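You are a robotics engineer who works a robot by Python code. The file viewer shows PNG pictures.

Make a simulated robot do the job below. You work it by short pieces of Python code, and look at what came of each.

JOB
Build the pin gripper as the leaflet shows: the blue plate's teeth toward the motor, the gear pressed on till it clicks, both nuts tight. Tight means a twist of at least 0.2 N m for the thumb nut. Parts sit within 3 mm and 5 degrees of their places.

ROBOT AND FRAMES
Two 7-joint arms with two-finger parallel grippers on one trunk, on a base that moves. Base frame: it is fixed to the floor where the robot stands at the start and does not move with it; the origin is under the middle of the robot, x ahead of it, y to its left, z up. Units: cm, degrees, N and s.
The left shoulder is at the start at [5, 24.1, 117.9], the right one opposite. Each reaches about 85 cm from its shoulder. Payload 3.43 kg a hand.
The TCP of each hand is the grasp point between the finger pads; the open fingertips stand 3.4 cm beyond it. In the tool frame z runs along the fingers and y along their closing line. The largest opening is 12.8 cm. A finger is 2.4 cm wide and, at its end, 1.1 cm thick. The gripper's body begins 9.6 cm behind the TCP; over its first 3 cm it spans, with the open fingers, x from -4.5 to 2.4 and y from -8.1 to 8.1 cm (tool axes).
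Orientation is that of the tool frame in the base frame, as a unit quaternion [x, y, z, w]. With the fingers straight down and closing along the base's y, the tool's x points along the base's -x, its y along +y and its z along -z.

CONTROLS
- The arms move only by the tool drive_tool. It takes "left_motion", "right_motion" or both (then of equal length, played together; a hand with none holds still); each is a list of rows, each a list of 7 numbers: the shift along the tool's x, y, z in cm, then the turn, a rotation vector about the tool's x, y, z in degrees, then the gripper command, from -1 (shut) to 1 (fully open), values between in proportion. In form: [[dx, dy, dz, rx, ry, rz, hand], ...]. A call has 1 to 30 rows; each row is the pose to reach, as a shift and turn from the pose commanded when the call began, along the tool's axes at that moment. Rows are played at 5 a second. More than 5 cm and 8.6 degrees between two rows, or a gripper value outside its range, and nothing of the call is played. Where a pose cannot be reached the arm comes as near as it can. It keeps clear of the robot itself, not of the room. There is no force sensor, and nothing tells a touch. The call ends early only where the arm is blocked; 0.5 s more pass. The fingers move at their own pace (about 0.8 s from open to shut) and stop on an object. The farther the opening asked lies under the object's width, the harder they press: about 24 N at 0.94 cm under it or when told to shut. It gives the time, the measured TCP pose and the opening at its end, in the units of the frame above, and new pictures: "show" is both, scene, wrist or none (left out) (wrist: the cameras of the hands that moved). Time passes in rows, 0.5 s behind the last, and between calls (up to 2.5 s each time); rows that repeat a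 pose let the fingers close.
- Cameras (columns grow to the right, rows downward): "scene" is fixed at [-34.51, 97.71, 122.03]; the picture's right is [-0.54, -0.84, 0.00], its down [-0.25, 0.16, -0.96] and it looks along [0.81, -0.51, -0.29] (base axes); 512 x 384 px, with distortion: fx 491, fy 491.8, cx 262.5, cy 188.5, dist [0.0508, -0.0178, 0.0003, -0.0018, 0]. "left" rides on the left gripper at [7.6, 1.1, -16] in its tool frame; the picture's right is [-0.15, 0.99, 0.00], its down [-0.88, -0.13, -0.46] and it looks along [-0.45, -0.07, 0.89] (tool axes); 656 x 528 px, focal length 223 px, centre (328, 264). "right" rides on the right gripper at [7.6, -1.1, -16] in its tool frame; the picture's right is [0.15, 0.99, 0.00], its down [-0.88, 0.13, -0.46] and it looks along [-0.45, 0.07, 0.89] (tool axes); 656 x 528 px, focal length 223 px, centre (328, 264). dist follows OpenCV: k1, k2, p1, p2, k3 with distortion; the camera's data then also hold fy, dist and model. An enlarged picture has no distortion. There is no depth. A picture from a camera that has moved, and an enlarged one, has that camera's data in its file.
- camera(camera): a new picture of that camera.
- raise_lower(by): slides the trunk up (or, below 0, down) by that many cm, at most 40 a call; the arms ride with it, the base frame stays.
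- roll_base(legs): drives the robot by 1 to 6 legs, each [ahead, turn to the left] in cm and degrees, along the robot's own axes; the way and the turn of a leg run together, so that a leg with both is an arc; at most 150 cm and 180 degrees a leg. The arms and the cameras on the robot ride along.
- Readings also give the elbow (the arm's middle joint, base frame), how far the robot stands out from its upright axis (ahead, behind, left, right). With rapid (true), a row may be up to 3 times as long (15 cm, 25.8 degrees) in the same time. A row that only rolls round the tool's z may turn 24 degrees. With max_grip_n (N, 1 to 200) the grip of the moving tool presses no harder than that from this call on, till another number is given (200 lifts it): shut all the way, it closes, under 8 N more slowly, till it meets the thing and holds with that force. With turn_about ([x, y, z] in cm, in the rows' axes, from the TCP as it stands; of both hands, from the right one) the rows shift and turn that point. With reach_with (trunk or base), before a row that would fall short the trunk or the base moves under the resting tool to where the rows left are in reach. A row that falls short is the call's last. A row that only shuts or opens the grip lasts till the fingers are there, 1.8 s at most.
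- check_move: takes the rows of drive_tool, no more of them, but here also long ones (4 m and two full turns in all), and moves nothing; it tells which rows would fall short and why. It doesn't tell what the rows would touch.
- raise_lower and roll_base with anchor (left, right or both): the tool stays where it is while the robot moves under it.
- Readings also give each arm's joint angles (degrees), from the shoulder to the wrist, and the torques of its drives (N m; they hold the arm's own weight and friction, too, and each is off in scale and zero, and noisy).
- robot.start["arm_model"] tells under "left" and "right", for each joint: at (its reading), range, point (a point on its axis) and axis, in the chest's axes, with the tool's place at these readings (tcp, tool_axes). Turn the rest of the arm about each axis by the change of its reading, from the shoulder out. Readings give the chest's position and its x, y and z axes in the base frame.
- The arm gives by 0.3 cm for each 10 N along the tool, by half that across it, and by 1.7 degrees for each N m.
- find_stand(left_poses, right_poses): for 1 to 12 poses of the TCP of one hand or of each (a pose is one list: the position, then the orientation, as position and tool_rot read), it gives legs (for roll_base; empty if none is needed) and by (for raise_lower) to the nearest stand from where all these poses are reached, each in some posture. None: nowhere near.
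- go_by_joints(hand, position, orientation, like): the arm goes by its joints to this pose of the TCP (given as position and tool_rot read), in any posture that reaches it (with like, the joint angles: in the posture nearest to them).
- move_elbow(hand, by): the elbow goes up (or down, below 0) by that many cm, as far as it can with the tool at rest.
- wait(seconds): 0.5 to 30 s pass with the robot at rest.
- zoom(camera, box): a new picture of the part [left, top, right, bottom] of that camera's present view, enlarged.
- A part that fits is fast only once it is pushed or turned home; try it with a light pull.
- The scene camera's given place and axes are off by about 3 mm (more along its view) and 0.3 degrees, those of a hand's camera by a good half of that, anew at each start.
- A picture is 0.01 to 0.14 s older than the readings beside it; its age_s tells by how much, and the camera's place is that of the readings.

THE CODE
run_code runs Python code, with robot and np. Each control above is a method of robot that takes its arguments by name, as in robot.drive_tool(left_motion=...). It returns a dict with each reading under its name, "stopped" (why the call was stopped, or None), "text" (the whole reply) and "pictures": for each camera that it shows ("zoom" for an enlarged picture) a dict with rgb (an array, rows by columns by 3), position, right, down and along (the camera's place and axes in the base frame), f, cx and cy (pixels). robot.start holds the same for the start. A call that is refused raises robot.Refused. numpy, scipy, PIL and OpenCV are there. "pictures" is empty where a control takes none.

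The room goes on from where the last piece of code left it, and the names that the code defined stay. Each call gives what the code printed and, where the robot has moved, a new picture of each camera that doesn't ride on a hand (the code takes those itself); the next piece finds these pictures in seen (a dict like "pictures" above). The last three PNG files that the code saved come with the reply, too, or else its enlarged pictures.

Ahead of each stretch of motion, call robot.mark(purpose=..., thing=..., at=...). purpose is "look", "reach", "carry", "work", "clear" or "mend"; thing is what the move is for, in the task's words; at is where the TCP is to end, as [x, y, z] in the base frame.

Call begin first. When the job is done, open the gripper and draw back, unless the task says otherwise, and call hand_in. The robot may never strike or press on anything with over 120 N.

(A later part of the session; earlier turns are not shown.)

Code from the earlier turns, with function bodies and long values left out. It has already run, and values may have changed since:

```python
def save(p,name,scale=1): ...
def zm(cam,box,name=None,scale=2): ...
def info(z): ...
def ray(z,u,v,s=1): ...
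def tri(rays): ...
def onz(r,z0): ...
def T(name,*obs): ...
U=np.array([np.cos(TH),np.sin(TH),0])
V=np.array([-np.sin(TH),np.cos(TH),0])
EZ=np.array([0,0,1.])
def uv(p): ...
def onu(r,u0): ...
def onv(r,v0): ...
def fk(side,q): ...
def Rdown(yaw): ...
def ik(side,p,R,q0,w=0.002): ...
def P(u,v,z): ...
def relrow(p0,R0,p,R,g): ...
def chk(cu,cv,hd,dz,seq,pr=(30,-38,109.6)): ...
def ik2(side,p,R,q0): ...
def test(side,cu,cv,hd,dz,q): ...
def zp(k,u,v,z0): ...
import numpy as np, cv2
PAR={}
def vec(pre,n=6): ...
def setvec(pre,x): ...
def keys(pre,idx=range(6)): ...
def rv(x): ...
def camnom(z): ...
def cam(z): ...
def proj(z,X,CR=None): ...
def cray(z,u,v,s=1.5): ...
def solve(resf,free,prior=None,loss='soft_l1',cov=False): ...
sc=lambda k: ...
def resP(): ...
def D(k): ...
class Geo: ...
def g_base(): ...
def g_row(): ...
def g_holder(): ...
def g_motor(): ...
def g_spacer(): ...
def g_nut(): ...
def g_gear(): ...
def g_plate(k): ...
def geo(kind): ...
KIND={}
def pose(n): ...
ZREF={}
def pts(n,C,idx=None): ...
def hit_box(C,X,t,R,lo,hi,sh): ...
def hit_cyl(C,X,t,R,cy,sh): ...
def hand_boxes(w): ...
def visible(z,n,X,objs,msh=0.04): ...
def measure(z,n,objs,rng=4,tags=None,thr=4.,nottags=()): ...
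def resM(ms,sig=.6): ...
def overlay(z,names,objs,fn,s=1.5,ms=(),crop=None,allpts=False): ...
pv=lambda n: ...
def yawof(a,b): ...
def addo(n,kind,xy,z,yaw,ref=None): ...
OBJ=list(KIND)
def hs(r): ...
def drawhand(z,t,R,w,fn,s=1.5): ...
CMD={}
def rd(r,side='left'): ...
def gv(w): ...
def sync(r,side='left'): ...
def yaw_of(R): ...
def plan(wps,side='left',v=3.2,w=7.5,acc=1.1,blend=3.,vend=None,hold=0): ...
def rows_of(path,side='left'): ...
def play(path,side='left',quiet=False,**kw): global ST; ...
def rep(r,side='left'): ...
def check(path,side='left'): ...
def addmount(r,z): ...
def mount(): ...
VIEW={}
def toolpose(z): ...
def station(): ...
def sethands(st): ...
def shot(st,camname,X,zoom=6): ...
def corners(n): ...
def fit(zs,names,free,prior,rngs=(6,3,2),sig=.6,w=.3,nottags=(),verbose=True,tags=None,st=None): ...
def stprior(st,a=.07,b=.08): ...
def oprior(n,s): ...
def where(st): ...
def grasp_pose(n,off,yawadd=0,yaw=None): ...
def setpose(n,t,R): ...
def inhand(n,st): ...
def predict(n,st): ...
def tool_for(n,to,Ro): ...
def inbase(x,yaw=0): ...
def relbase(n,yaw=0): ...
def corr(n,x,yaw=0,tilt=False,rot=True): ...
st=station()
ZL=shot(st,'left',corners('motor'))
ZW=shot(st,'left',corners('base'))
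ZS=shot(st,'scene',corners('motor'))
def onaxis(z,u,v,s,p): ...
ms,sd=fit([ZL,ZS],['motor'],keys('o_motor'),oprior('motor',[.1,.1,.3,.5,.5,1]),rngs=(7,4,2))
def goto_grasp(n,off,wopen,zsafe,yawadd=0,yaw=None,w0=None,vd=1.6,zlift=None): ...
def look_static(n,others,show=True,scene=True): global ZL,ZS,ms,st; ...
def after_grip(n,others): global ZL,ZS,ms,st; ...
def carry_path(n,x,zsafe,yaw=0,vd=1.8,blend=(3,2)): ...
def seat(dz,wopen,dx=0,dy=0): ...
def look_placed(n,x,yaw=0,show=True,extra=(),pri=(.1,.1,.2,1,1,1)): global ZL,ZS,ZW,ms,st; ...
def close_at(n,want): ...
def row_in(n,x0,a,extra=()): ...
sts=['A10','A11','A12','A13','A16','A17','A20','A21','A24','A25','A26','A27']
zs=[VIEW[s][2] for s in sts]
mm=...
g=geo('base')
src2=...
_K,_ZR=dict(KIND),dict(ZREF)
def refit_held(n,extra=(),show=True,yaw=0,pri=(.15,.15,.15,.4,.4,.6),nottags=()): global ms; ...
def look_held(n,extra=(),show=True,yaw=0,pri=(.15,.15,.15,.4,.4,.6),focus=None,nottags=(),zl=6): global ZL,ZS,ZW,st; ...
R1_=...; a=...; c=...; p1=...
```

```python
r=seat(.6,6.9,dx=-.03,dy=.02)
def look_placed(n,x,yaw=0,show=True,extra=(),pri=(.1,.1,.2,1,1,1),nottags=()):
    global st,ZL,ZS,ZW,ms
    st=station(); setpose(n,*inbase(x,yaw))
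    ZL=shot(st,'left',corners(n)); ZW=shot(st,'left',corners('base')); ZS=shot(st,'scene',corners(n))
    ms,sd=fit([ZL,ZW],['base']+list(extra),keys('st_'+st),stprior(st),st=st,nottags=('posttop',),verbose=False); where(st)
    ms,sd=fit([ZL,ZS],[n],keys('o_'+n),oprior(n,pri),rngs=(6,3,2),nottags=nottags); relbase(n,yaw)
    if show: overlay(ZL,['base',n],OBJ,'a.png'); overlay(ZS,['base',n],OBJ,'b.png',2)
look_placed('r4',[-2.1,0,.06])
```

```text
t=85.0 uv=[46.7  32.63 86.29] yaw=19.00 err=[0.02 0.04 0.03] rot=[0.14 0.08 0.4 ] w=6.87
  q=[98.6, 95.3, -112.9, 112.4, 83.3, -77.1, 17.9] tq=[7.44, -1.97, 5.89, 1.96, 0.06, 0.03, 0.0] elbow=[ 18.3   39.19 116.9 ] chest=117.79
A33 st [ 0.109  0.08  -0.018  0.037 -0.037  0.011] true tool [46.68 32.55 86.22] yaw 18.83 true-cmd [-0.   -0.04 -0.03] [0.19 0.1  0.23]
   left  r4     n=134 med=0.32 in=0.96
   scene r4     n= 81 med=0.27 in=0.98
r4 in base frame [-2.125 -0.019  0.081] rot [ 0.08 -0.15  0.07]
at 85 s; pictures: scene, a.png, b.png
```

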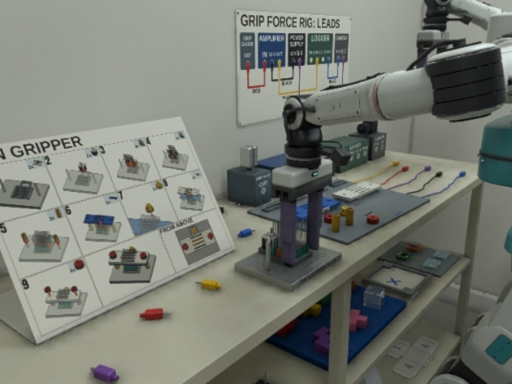

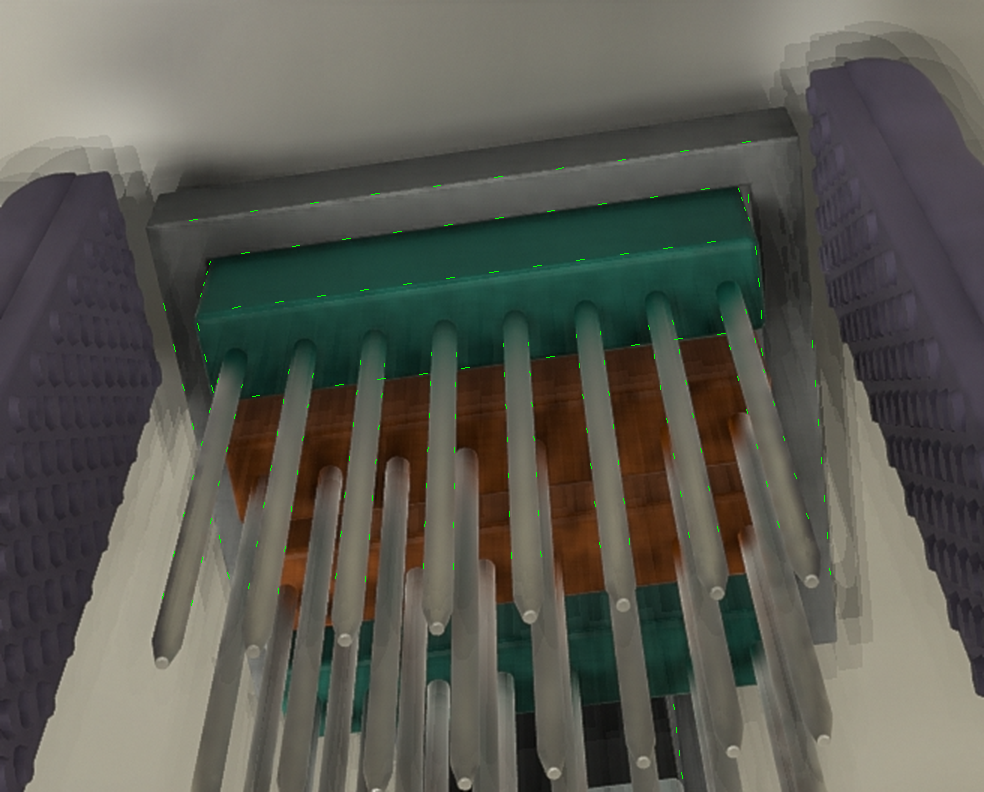

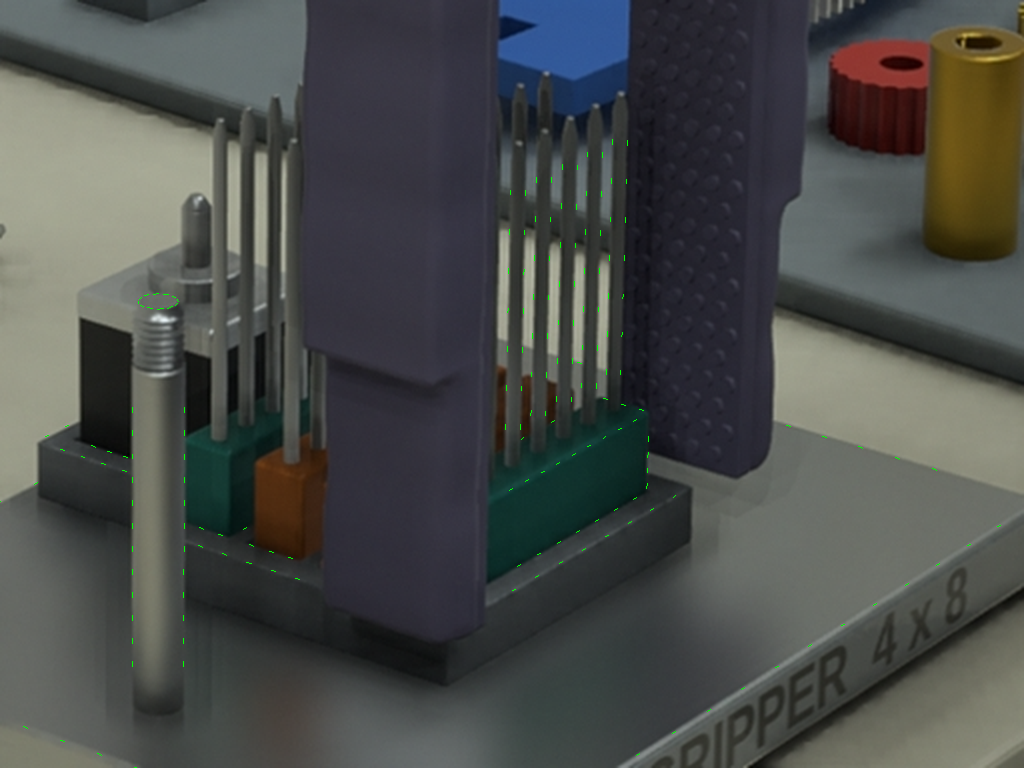

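```python
BIAS=.04*U+.03*V-.08*EZ
path,pg,Rg=goto_grasp('sp1',[0,0,2.0+3.4],3.6,95.,yaw=18.6)
check(path)
print([ (uv(p).tolist(),round((g+1)*6.4,1)) for p,R,g in path])
robot.mark(purpose='reach',thing='first spacer',at=[float(a) for a in pg])
r=play(path)
look_static('sp1',['sp2','n2','blue'])
```

```text
18 rows; every row is in reach
[([46.68, 32.59, 86.66], 6.9), ([46.68, 32.59, 87.87], 6.9), ([46.68, 32.59, 89.87], 6.9), ([46.68, 32.59, 92.6], 6.9), ([46.96, 31.19, 94.85], 6.7), ([47.63, 27.77, 95.0], 6.1), ([48.4, 23.88, 95.0], 5.4), ([49.15, 20.11, 95.0], 4.7), ([49.76, 17.05, 95.0], 4.2), ([50.2, 14.79, 94.83], 3.8), ([50.42, 13.67, 93.76], 3.6), ([50.47, 13.46, 92.27], 3.6), ([50.47, 13.46, 90.76], 3.6), ([50.47, 13.46, 89.25], 3.6), ([50.47, 13.46, 87.74], 3.6), ([50.47, 13.46, 86.54], 3.6), ([50.47, 13.46, 86.13], 3.6), ([50.47, 13.46, 86.13], 3.6)]
t=88.7 uv=[50.57 13.33 85.98] yaw=18.64 err=[ 0.11 -0.13 -0.15] rot=[-0.11 -0.02  0.04] w=3.59
  q=[92.8, 67.5, -110.0, 122.8, 81.2, -74.7, 56.1] tq=[13.34, -0.81, 5.47, 1.88, 0.06, 0.08, 0.01] elbow=[ 32.83  36.23 117.83] chest=117.97
   left  sp1    n= 58 med=0.53 in=0.79
   left  sp2    n= 11 med=0.56 in=1.00
   left  sp1    n= 10 med=1.59 in=0.40
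   left  sp2    n= 50 med=0.62 in=0.68
   left  sp1    n= 50 med=0.39 in=0.80
   left  sp2    n= 46 med=0.59 in=0.74
   left  blue   n= 13 med=0.29 in=0.92
   left  blue   n= 30 med=0.29 in=1.00
A34 st [ 0.084  0.042 -0.037  0.016 -0.08  -0.053] true tool [50.57 13.43 85.97] yaw 18.80 true-cmd [ 0.1  -0.03 -0.17] [-0.11 -0.11  0.2 ]
part in finger frame [0.07  0.075 5.311] yaw diff 18.8
at 89 s; pictures: scene, a.png, b.png
```

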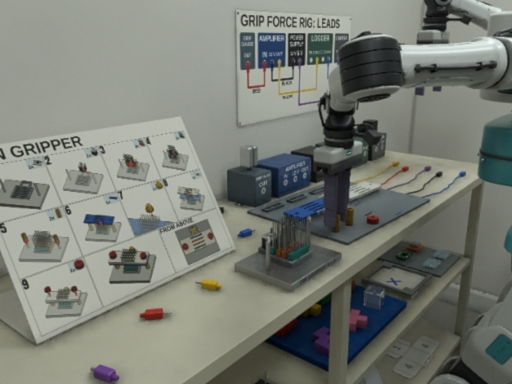

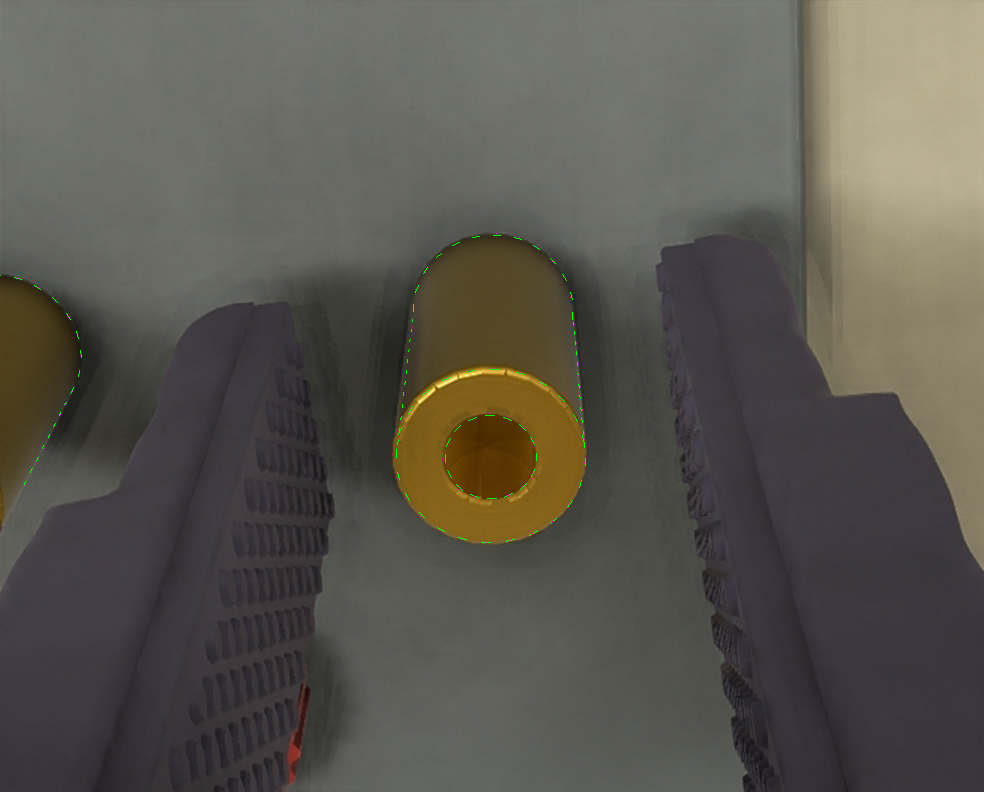

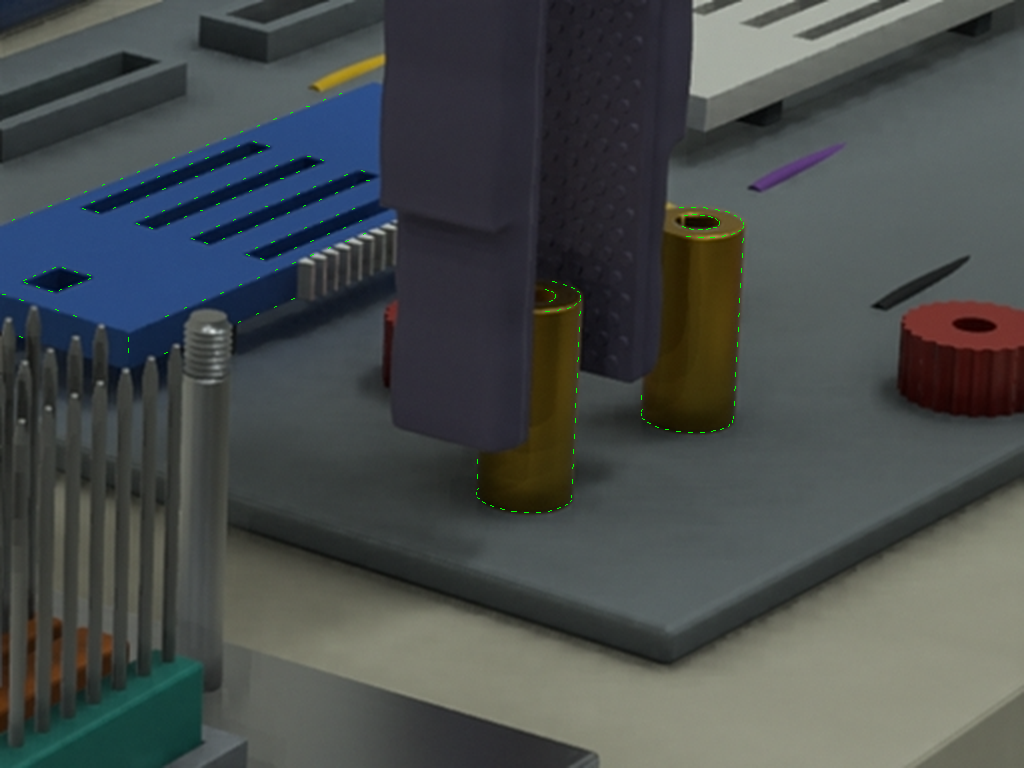

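```python
for n in('sp1','sp2'): PAR[f'o_{n}.5']=18.6
c=CMD['left']; r=play([(c['p'],c['R'],-1.)])
after_grip('sp1',['sp2','blue'])
assert 1.4<r['left_gripper_width']<1.9
BIAS=.10*U+.05*V-.1*EZ
path,pt,Rt=carry_path('sp1',[0,6.6,7.15],96.8,blend=(3,1.3)); check(path)
print([ (uv(p).tolist()) for p,R,g in path])
```

```text
t=89.5 uv=[50.58 13.31 85.98] yaw=18.64 err=[ 0.11 -0.15 -0.15] rot=[ 0.02 -0.11  0.04] w=1.7
  q=[92.7, 67.5, -110.0, 122.9, 81.2, -74.7, 56.1] tq=[13.15, -1.14, 5.65, 1.96, 0.09, -0.03, -0.03] elbow=[ 32.83  36.23 117.83] chest=117.97
A35 st [ 0.081  0.037 -0.022  0.017 -0.03  -0.018] true tool [50.57 13.43 85.97] yaw 18.83 true-cmd [ 0.1  -0.03 -0.17] [-0.11 -0.08  0.23]
   left  sp1    n= 40 med=0.82 in=0.62
   scene sp1    n= 33 med=0.40 in=0.88
[50.4  13.37 80.65] [43.501 28.749 80.655 -0.15   0.217 18.6  ]
in hand sp1 [ 0.175 -0.043  5.312] [0.02 0.25 0.23]
18 rows; every row is in reach
[[50.47, 13.46, 86.5], [50.47, 13.46, 87.61], [50.47, 13.46, 89.45], [50.47, 13.46, 91.88], [50.47, 13.49, 94.38], [50.41, 14.74, 96.44], [50.28, 17.74, 96.8], [50.13, 21.45, 96.8], [49.96, 25.29, 96.8], [49.8, 29.12, 96.8], [49.64, 32.85, 96.8], [49.51, 35.92, 96.8], [49.41, 38.26, 96.76], [49.37, 39.12, 95.45], [49.37, 39.12, 94.35], [49.37, 39.12, 93.98], [49.37, 39.12, 93.98], [49.37, 39.12, 93.98]]
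at 90 s; pictures: scene, 287_zoom.png, 288_zoom.png, 289_zoom.png
```

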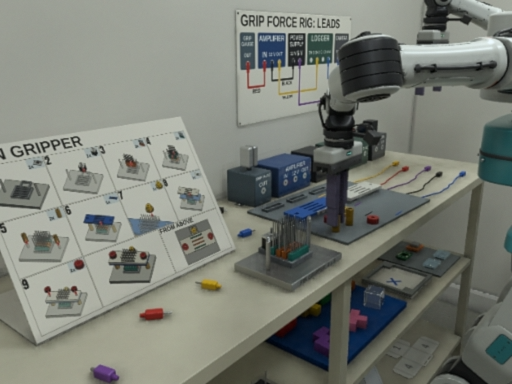

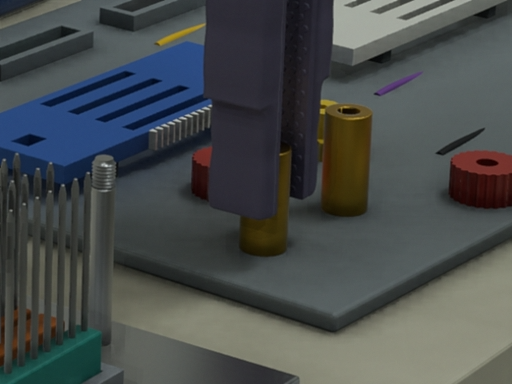

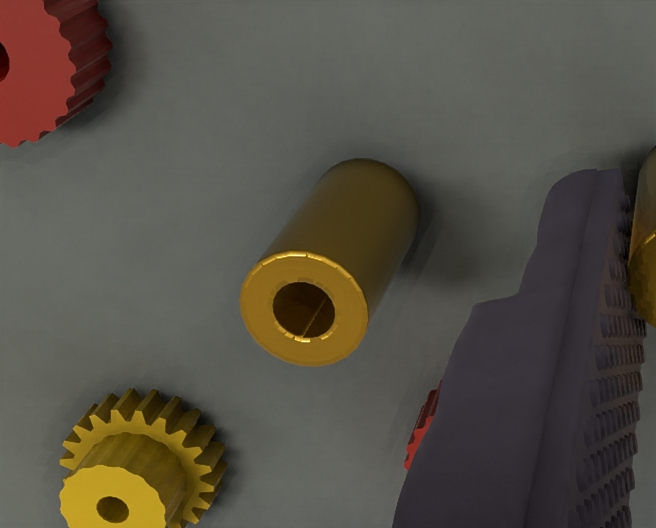

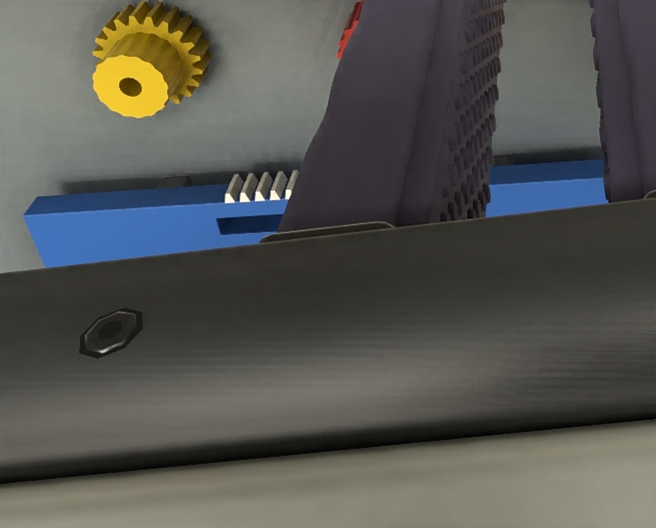

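```python
robot.mark(purpose='carry',thing='first spacer',at=[float(a) for a in pt-[0,0,7.1]])
r=play(path)
post=lambda s:np.array([inbase([0,s*6.6,z])[0] for z in(2,11)])
a,b=look_held('sp1',focus=post(1),pri=(.15,.15,.15,.4,.4,.1),extra=['r4'])
```

```text
t=93.2 uv=[49.34 39.23 94.03] yaw=18.75 err=[-0.03  0.11  0.05] rot=[ 0.05  0.03 -0.04] w=1.7
  q=[97.0, 93.4, -96.4, 98.0, 89.6, -90.3, 4.3] tq=[9.52, -1.43, 6.79, 1.29, 0.13, 0.06, -0.05] elbow=[ 19.61  39.45 117.19] chest=117.37
   left  base   n= 44 med=0.28 in=0.89
   left  r4     n= 41 med=0.30 in=0.78
   left  base   n=121 med=0.22 in=0.97
   left  r4     n=141 med=0.30 in=0.85
A36 st [ 0.042  0.059 -0.03   0.054 -0.022 -0.018] true tool [49.52 39.17 93.89] yaw 18.73 true-cmd [ 0.14  0.05 -0.09] [ 0.15 -0.03 -0.07]
   left  sp1    n= 40 med=0.76 in=0.75
   scene sp1    n= 32 med=0.43 in=0.97
sp1 in base frame [0.074 6.579 7.104] rot [ 0.04 -0.07 -0.07]
in hand sp1 [ 0.151 -0.072  5.363] [0.12 0.26 0.23]
at 93 s; pictures: scene, a.png, b.png
```

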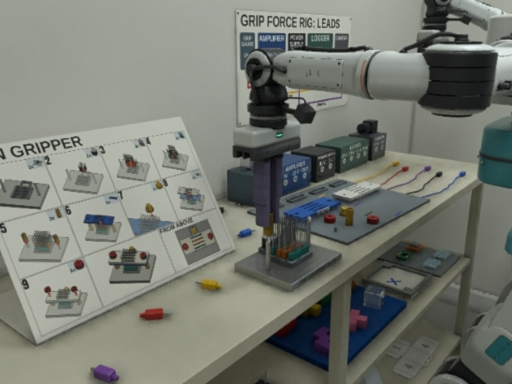

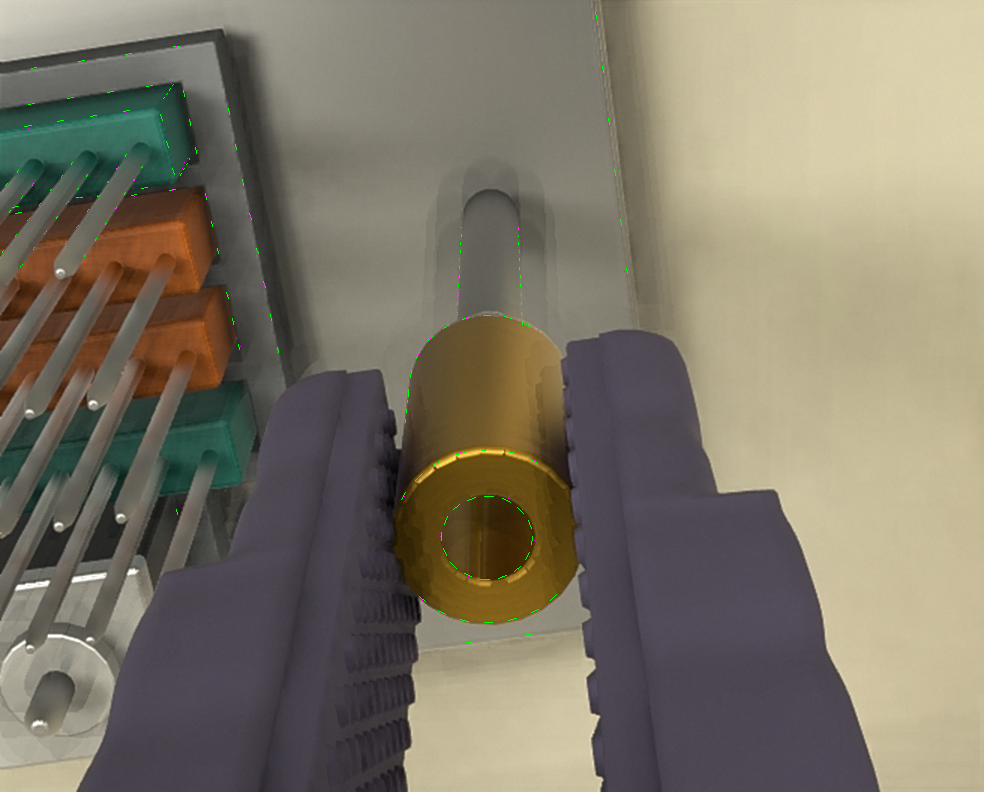

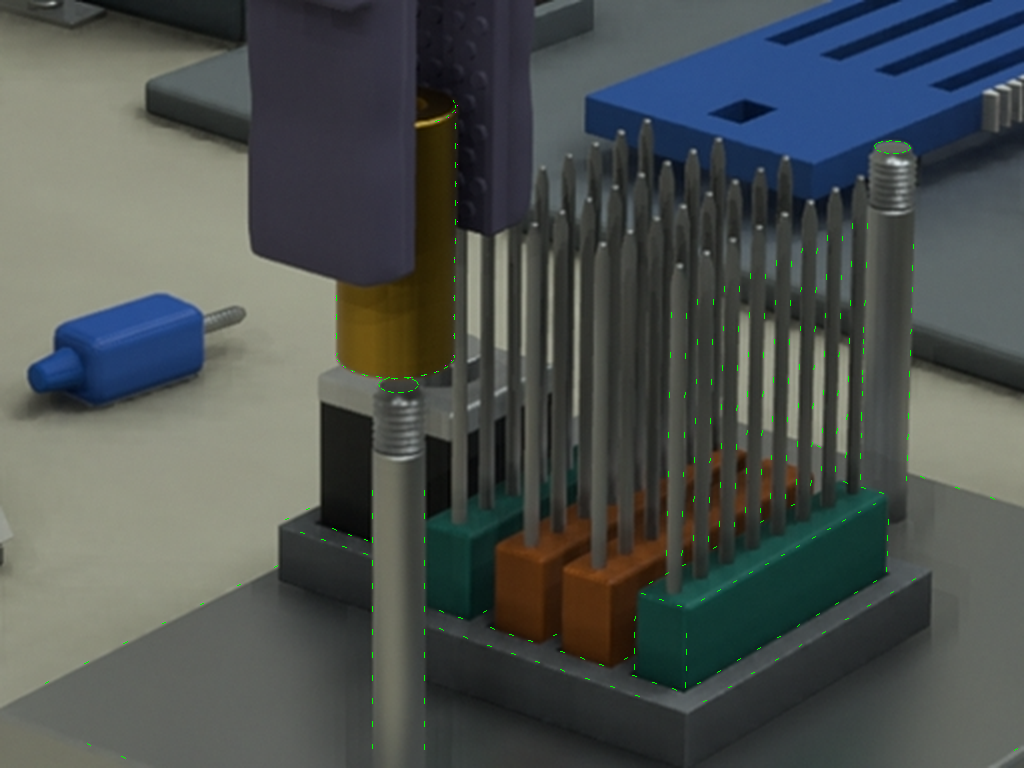

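```python
p1,R1_=corr('sp1',[.01,6.58,6.0],rot=False); c=CMD['left']['p']
play([(np.r_[p1[:2],c[2]-.25],R1_,-1),(np.r_[p1[:2],c[2]-.65],R1_,-1),(p1,R1_,-1)])
a,b=look_held('sp1',focus=post(1),pri=(.15,.15,.15,.4,.4,.1),extra=['r4'])
```

```text
t=94.1 uv=[49.13 39.13 92.76] yaw=18.75 err=[-0.18  0.01 -0.12] rot=[ 0.2  -0.18 -0.04] w=1.7
  q=[95.8, 93.7, -97.2, 98.4, 89.3, -88.3, 4.4] tq=[8.23, -1.16, 6.37, 1.8, 0.13, -0.06, -0.05] elbow=[ 19.55  39.61 117.15] chest=117.37
   left  base   n= 33 med=0.29 in=0.91
   left  r4     n= 37 med=0.44 in=0.76
   left  base   n=114 med=0.27 in=0.95
   left  r4     n=137 med=0.28 in=0.91
A37 st [ 0.063  0.035 -0.083  0.051 -0.021 -0.004] true tool [49.38 39.15 92.82] yaw 18.71 true-cmd [ 0.06  0.03 -0.06] [ 0.15 -0.09 -0.09]
   left  sp1    n= 38 med=0.74 in=0.84
   scene sp1    n= 31 med=0.61 in=0.68
sp1 in base frame [-0.058  6.563  6.037] rot [-0.16 -0.14 -0.09]
in hand sp1 [ 0.147 -0.071  5.361] [0.29 0.25 0.23]
at 94 s; pictures: scene, a.png, b.png
```

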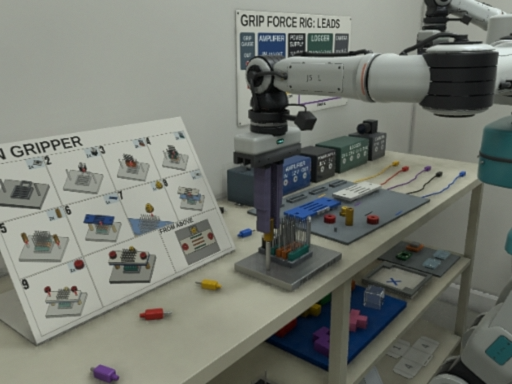

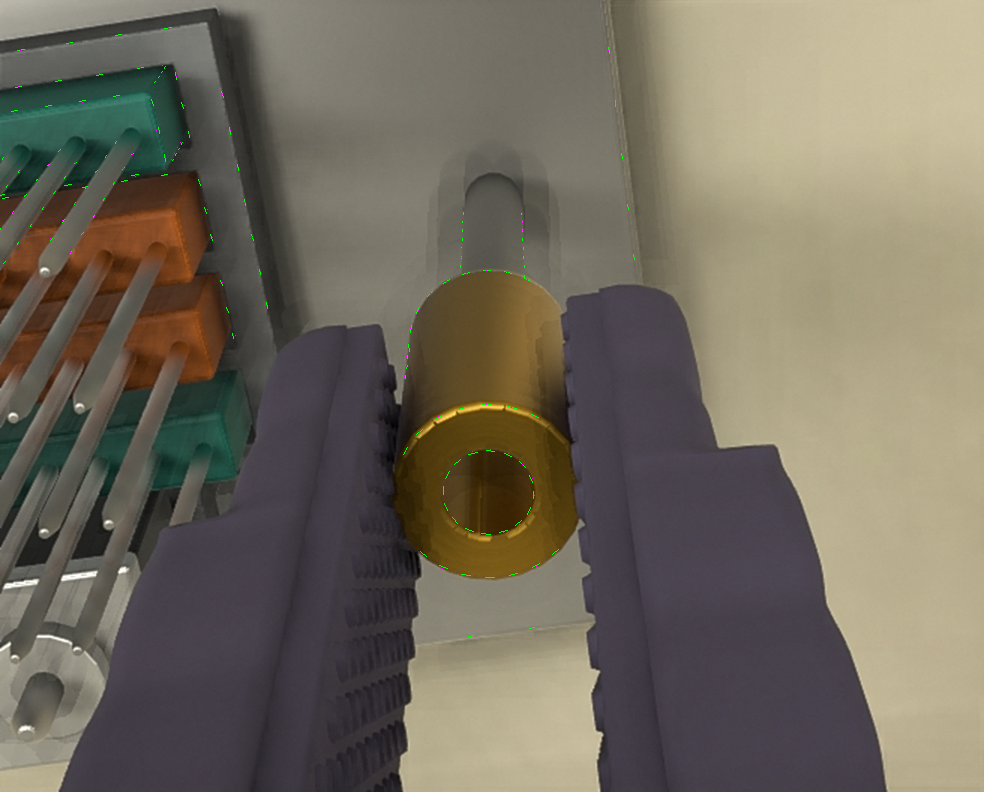

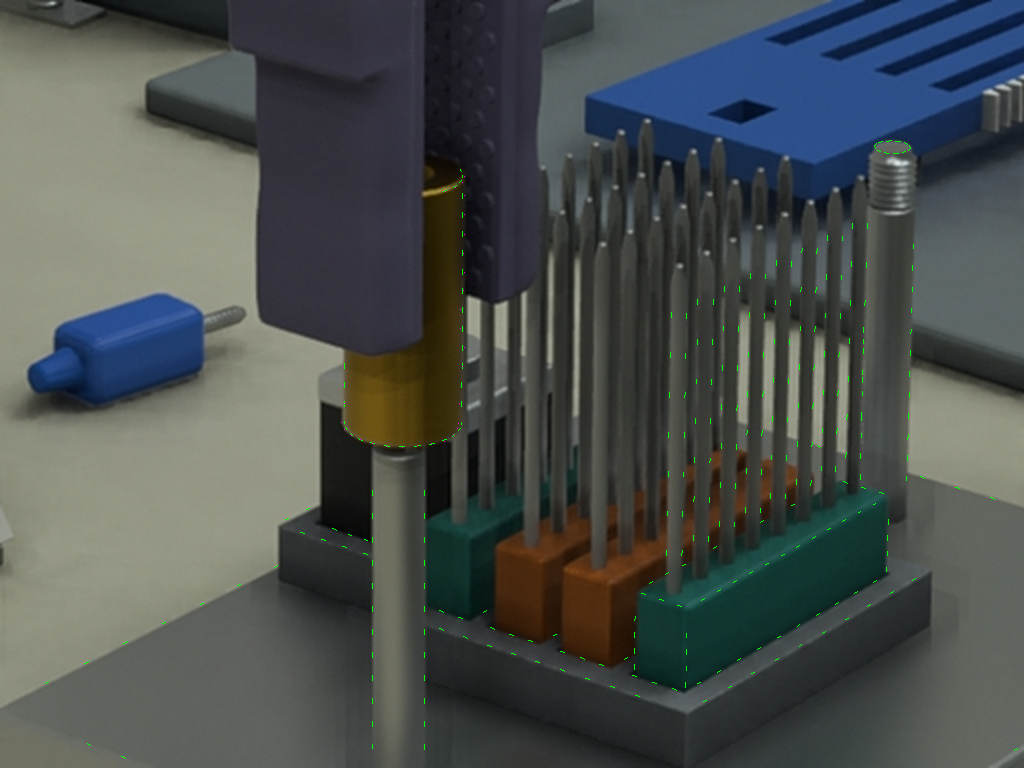

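```python
p1,R1_=corr('sp1',[-.01,6.59,.06],rot=False); c=CMD['left']['p']
path=plan([(np.r_[p1[:2],c[2]-.6],R1_,-1),(p1,R1_,-1)],v=1.0,acc=.4,blend=0,hold=1)
r=play(path+[(p1,R1_,gv(2.9))])
look_placed('sp1',[0,6.6,.05],extra=['r4'],pri=(.1,.1,.2,.5,.5,.1))
```

```text
t=97.1 uv=[49.3  39.13 86.84] yaw=18.64 err=[-0.06 -0.02 -0.06] rot=[ 0.05  0.03 -0.16] w=2.91
  q=[89.3, 92.1, -101.8, 96.7, 88.5, -77.3, 4.5] tq=[8.43, -0.86, 6.44, 1.37, 0.18, 0.14, -0.09] elbow=[ 19.97  39.52 117.28] chest=117.37
A38 st [ 0.063  0.068  0.039  0.035 -0.043 -0.016] true tool [49.39 39.13 86.76] yaw 18.77 true-cmd [ 0.03 -0.02 -0.13] [ 0.03  0.03 -0.03]
   left  sp1    n= 57 med=0.78 in=0.61
   scene sp1    n= 32 med=0.48 in=0.91
sp1 in base frame [0.03  6.584 0.025] rot [ 0.03  0.17 -0.  ]
at 97 s; pictures: scene, a.png, b.png
```

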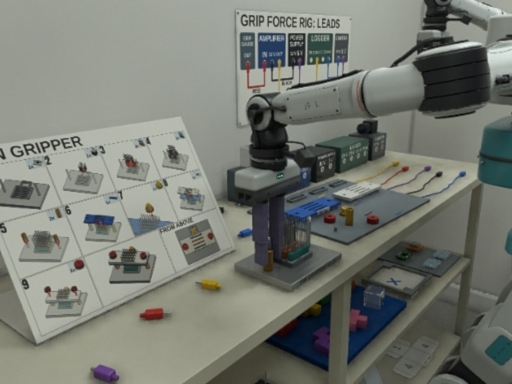

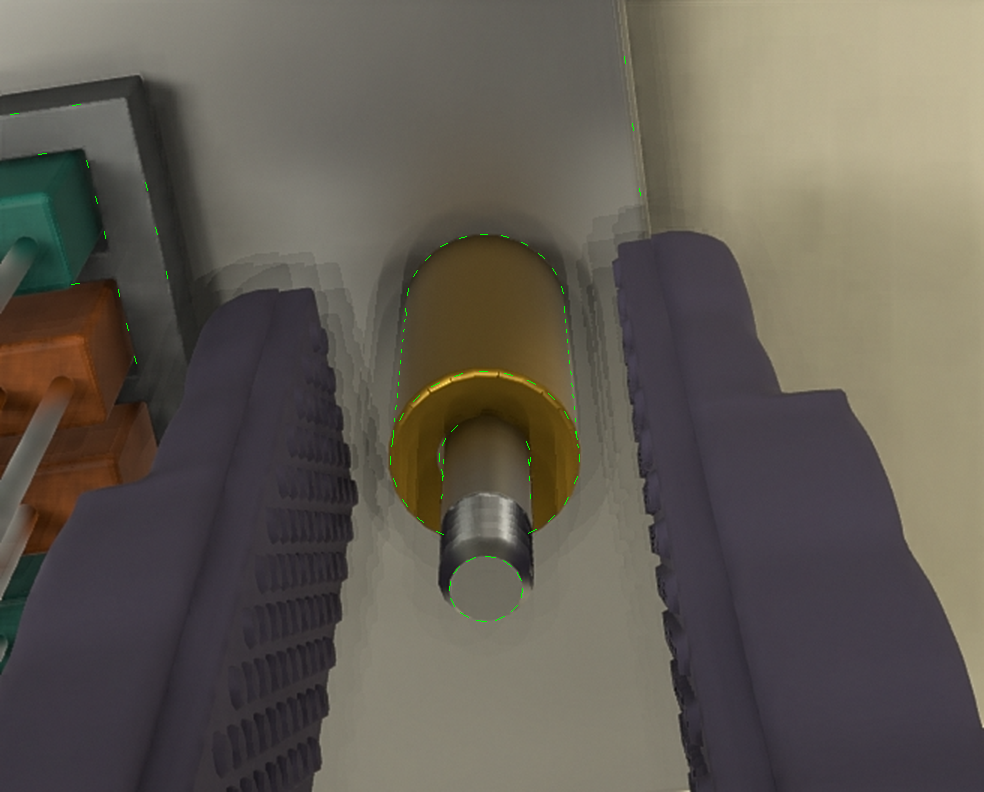

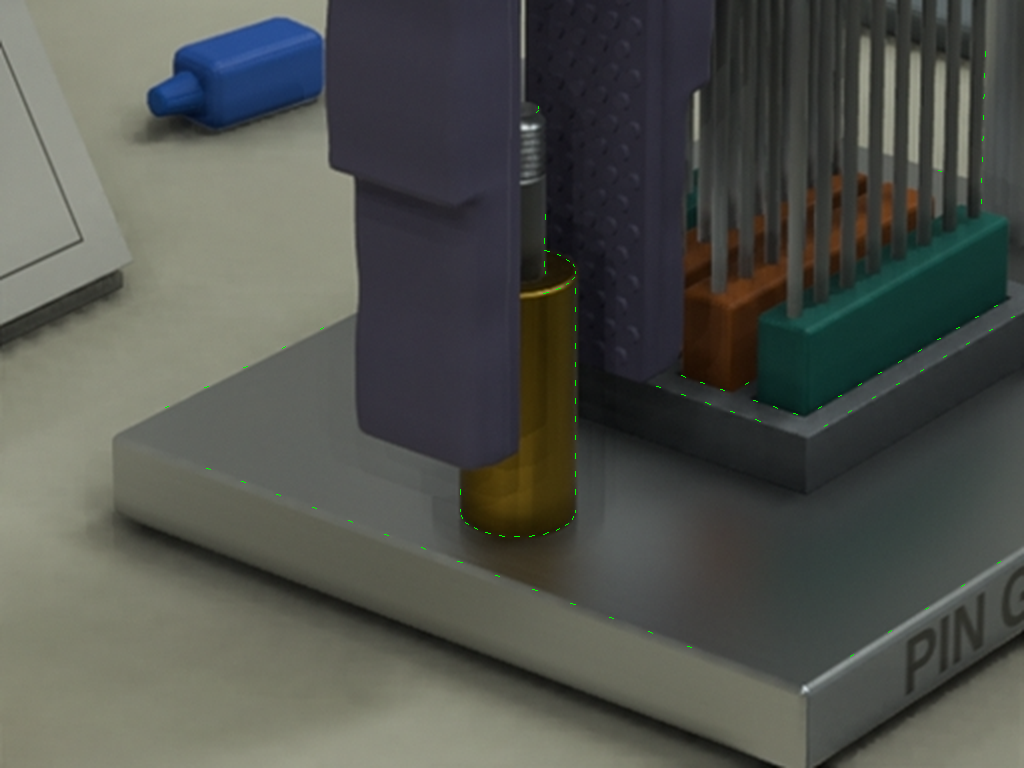

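```python
BIAS=.08*U+.0*V-.14*EZ; FO=np.array([.08,-.07,0])
path,pg,Rg=goto_grasp('sp2',[0,0,2.0+3.4],3.4,95.6,yaw=18.6)
check(path)
robot.mark(purpose='reach',thing='second spacer',at=[float(a) for a in pg])
r=play(path)
look_static('sp2',['n1','gear','blue'])
```

```text
21 rows; every row is in reach
t=101.5 uv=[50.15  7.93 86.19] yaw=18.53 err=[ 0.07 -0.04 -0.  ] rot=[ 0.11  0.02 -0.07] w=3.42
  q=[86.8, 59.5, -101.9, 125.2, 80.1, -79.1, 66.3] tq=[13.65, 0.01, 5.61, 2.05, 0.0, 0.17, -0.02] elbow=[ 36.73  34.33 115.82] chest=117.2
   left  sp2    n= 58 med=0.50 in=0.69
   left  n1     n= 22 med=1.21 in=0.41
   left  sp2    n= 24 med=0.45 in=0.96
   left  n1     n= 54 med=0.73 in=0.59
   left  sp2    n= 42 med=0.63 in=0.64
   left  blue   n=  1 med=1.67 in=0.00
A39 st [ 0.026  0.028 -0.026  0.03  -0.007  0.003] true tool [50.03  8.04 86.19] yaw 18.46 true-cmd [-0.06  0.07 -0.01] [ 0.17  0.02 -0.14]
part in finger frame [-0.135 -0.084  5.534] yaw diff -0.14
at 102 s; pictures: scene, a.png, b.png
```

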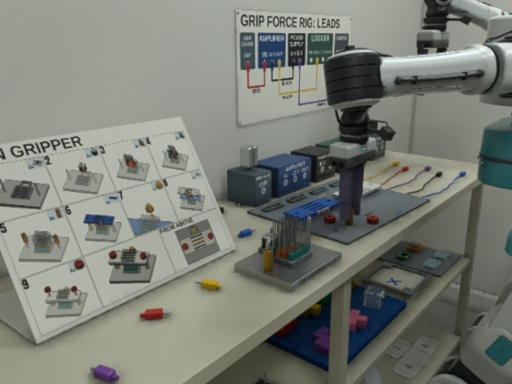

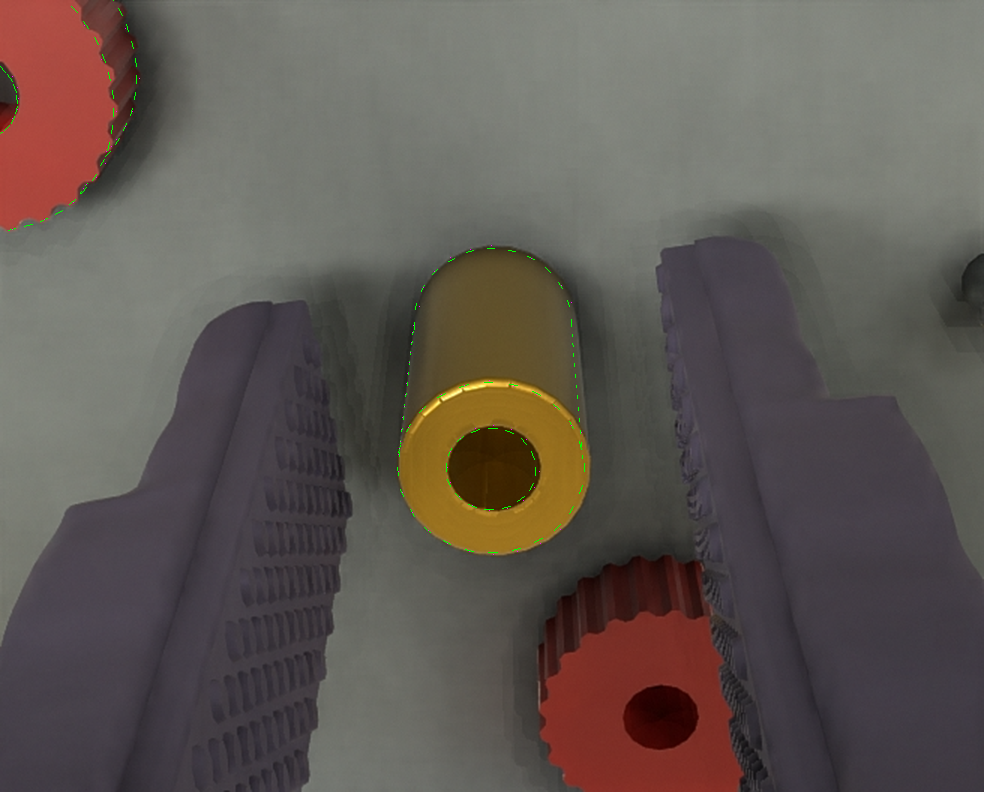

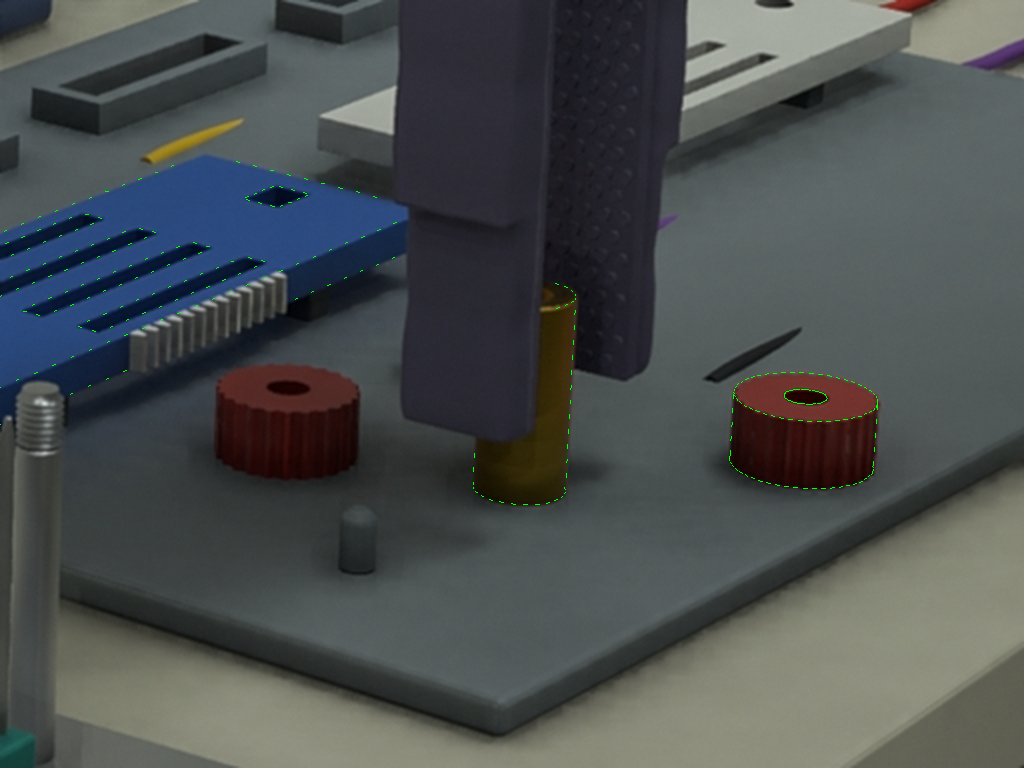

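```python
r=close_at('sp2',[-.03,0,5.45])
after_grip('sp2',['n1','n2'])
assert 1.4<r['left_gripper_width']<1.9
BIAS=.08*U+.04*V-.1*EZ
path,pt,Rt=carry_path('sp2',[0,-6.6,7.15],96.3,blend=(3,1.3)); check(path)
robot.mark(purpose='carry',thing='second spacer',at=[float(a) for a in pt-[0,0,7.1]])
r=play(path)
a,b=look_held('sp2',focus=post(-1),pri=(.15,.15,.15,.4,.4,.1),extra=['r4'])
```

```text
shift [ 0.11 -0.08 -0.08]
t=102.4 uv=[50.    7.92 86.25] yaw=18.53 err=[-0.19  0.03  0.14] rot=[ 0.11  0.02 -0.07] w=1.71
  q=[86.8, 59.1, -101.8, 124.9, 80.1, -79.1, 66.4] tq=[14.62, 0.11, 5.46, 2.34, 0.15, 0.13, -0.06] elbow=[ 36.63  33.84 115.96] chest=117.2
A40 st [-0.004 -0.009 -0.012 -0.012  0.008  0.041] true tool [50.21  7.85 86.16] yaw 18.53 true-cmd [ 0.02 -0.04  0.05] [ 0.09 -0.02 -0.07]
   left  sp2    n= 44 med=0.95 in=0.52
   scene sp2    n= 32 med=0.44 in=0.81
[50.09  7.8  80.66] [44.985 23.371 80.656  0.013  0.481 18.6  ]
in hand sp2 [ 0.122 -0.057  5.501] [ 0.07  0.53 -0.07]
15 rows; every row is in reach
t=105.5 uv=[49.25 25.93 93.92] yaw=18.42 err=[-0.05 -0.01 -0.25] rot=[-0.06  0.16 -0.08] w=1.7
  q=[93.4, 88.0, -92.9, 118.4, 90.0, -90.0, 29.8] tq=[9.0, -0.33, 5.94, 1.46, 0.0, 0.15, -0.08] elbow=[ 22.12  39.12 117.53] chest=117.35
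   left  base   n= 56 med=0.31 in=0.91
   left  r4     n= 51 med=0.39 in=0.98
   left  base   n=117 med=0.53 in=0.91
   left  r4     n=139 med=0.34 in=0.94
A41 st [ 0.087  0.077  0.012  0.023 -0.068 -0.044] true tool [49.34 25.98 93.94] yaw 18.42 true-cmd [ 0.03  0.04 -0.23] [ 0.04  0.14 -0.07]
   left  sp2    n= 42 med=0.44 in=0.81
   scene sp2    n= 34 med=0.24 in=0.97
sp2 in base frame [-0.074 -6.586  7.099] rot [ 0.17 -0.08 -0.07]
in hand sp2 [ 0.133 -0.049  5.421] [-0.02  0.33 -0.07]
at 106 s; pictures: scene, a.png, b.png
```

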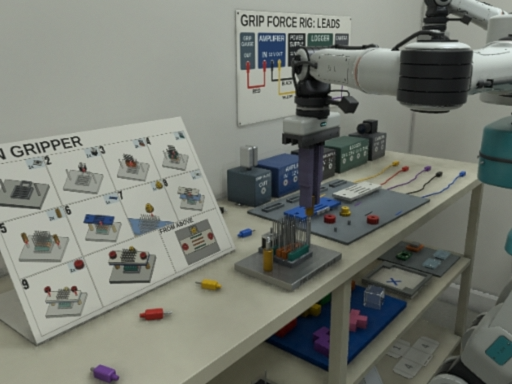

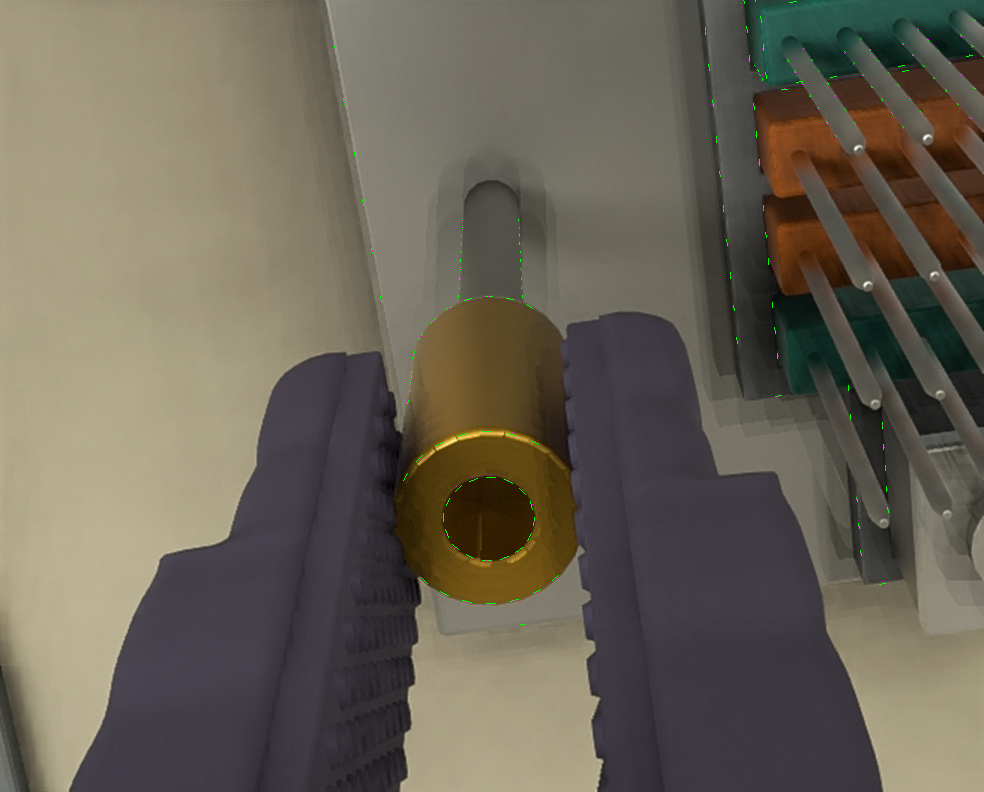

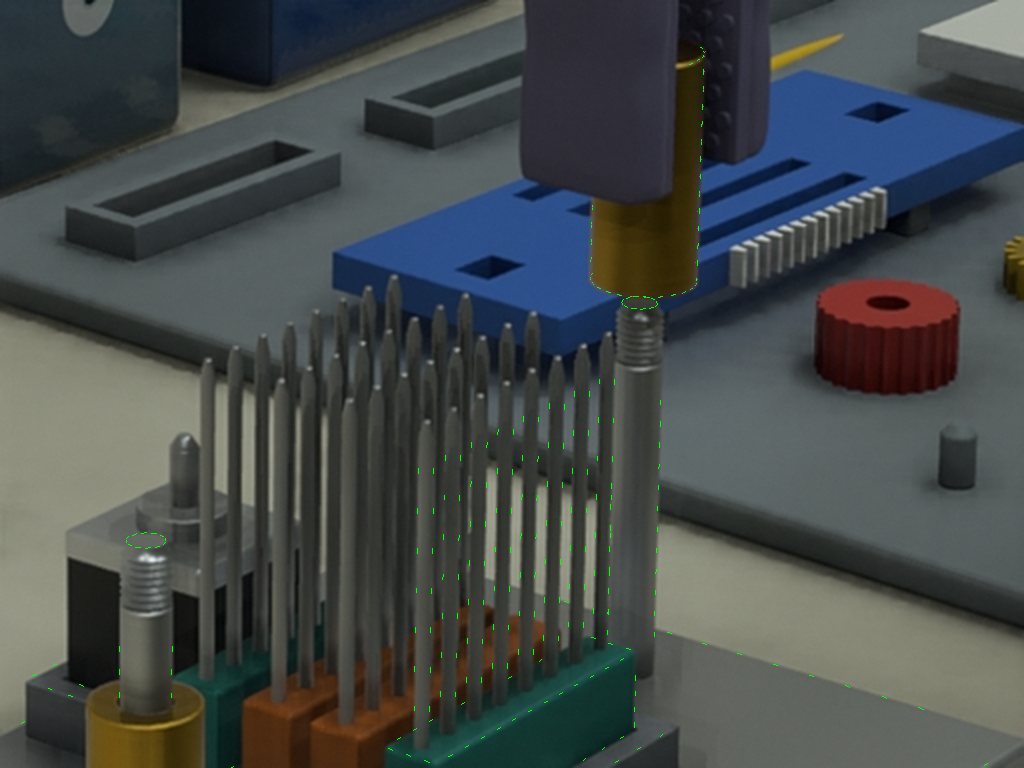

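```python
p1,R1_=corr('sp2',[-.025,-6.61,6.0],rot=False); c=CMD['left']['p']
play([(np.r_[p1[:2],c[2]-.25],R1_,-1),(np.r_[p1[:2],c[2]-.65],R1_,-1),(p1,R1_,-1)])
a,b=look_held('sp2',focus=post(-1),pri=(.15,.15,.15,.4,.4,.1),extra=['r4'],show=False)
overlay(ZS,['base','sp2'],OBJ,'b.png',2)
```

```text
t=106.4 uv=[49.31 25.99 93.14] yaw=18.42 err=[-0.04  0.07  0.07] rot=[-0.06  0.16 -0.08] w=1.7
  q=[92.3, 87.8, -93.6, 118.3, 89.2, -88.5, 29.9] tq=[9.48, -0.6, 6.09, 1.69, 0.05, 0.12, -0.01] elbow=[ 22.12  39.33 117.08] chest=117.35
A42 st [ 0.048  0.035 -0.006  0.008 -0.034 -0.027] true tool [49.4  25.91 93.09] yaw 18.40 true-cmd [ 0.05 -0.01  0.02] [ 0.06  0.09 -0.1 ]
sp2 in base frame [ 0.011 -6.662  6.216] rot [ 0.17 -0.14 -0.1 ]
in hand sp2 [ 0.12  -0.052  5.455] [-0.02  0.32 -0.07]
at 106 s; pictures: scene, b.png
```

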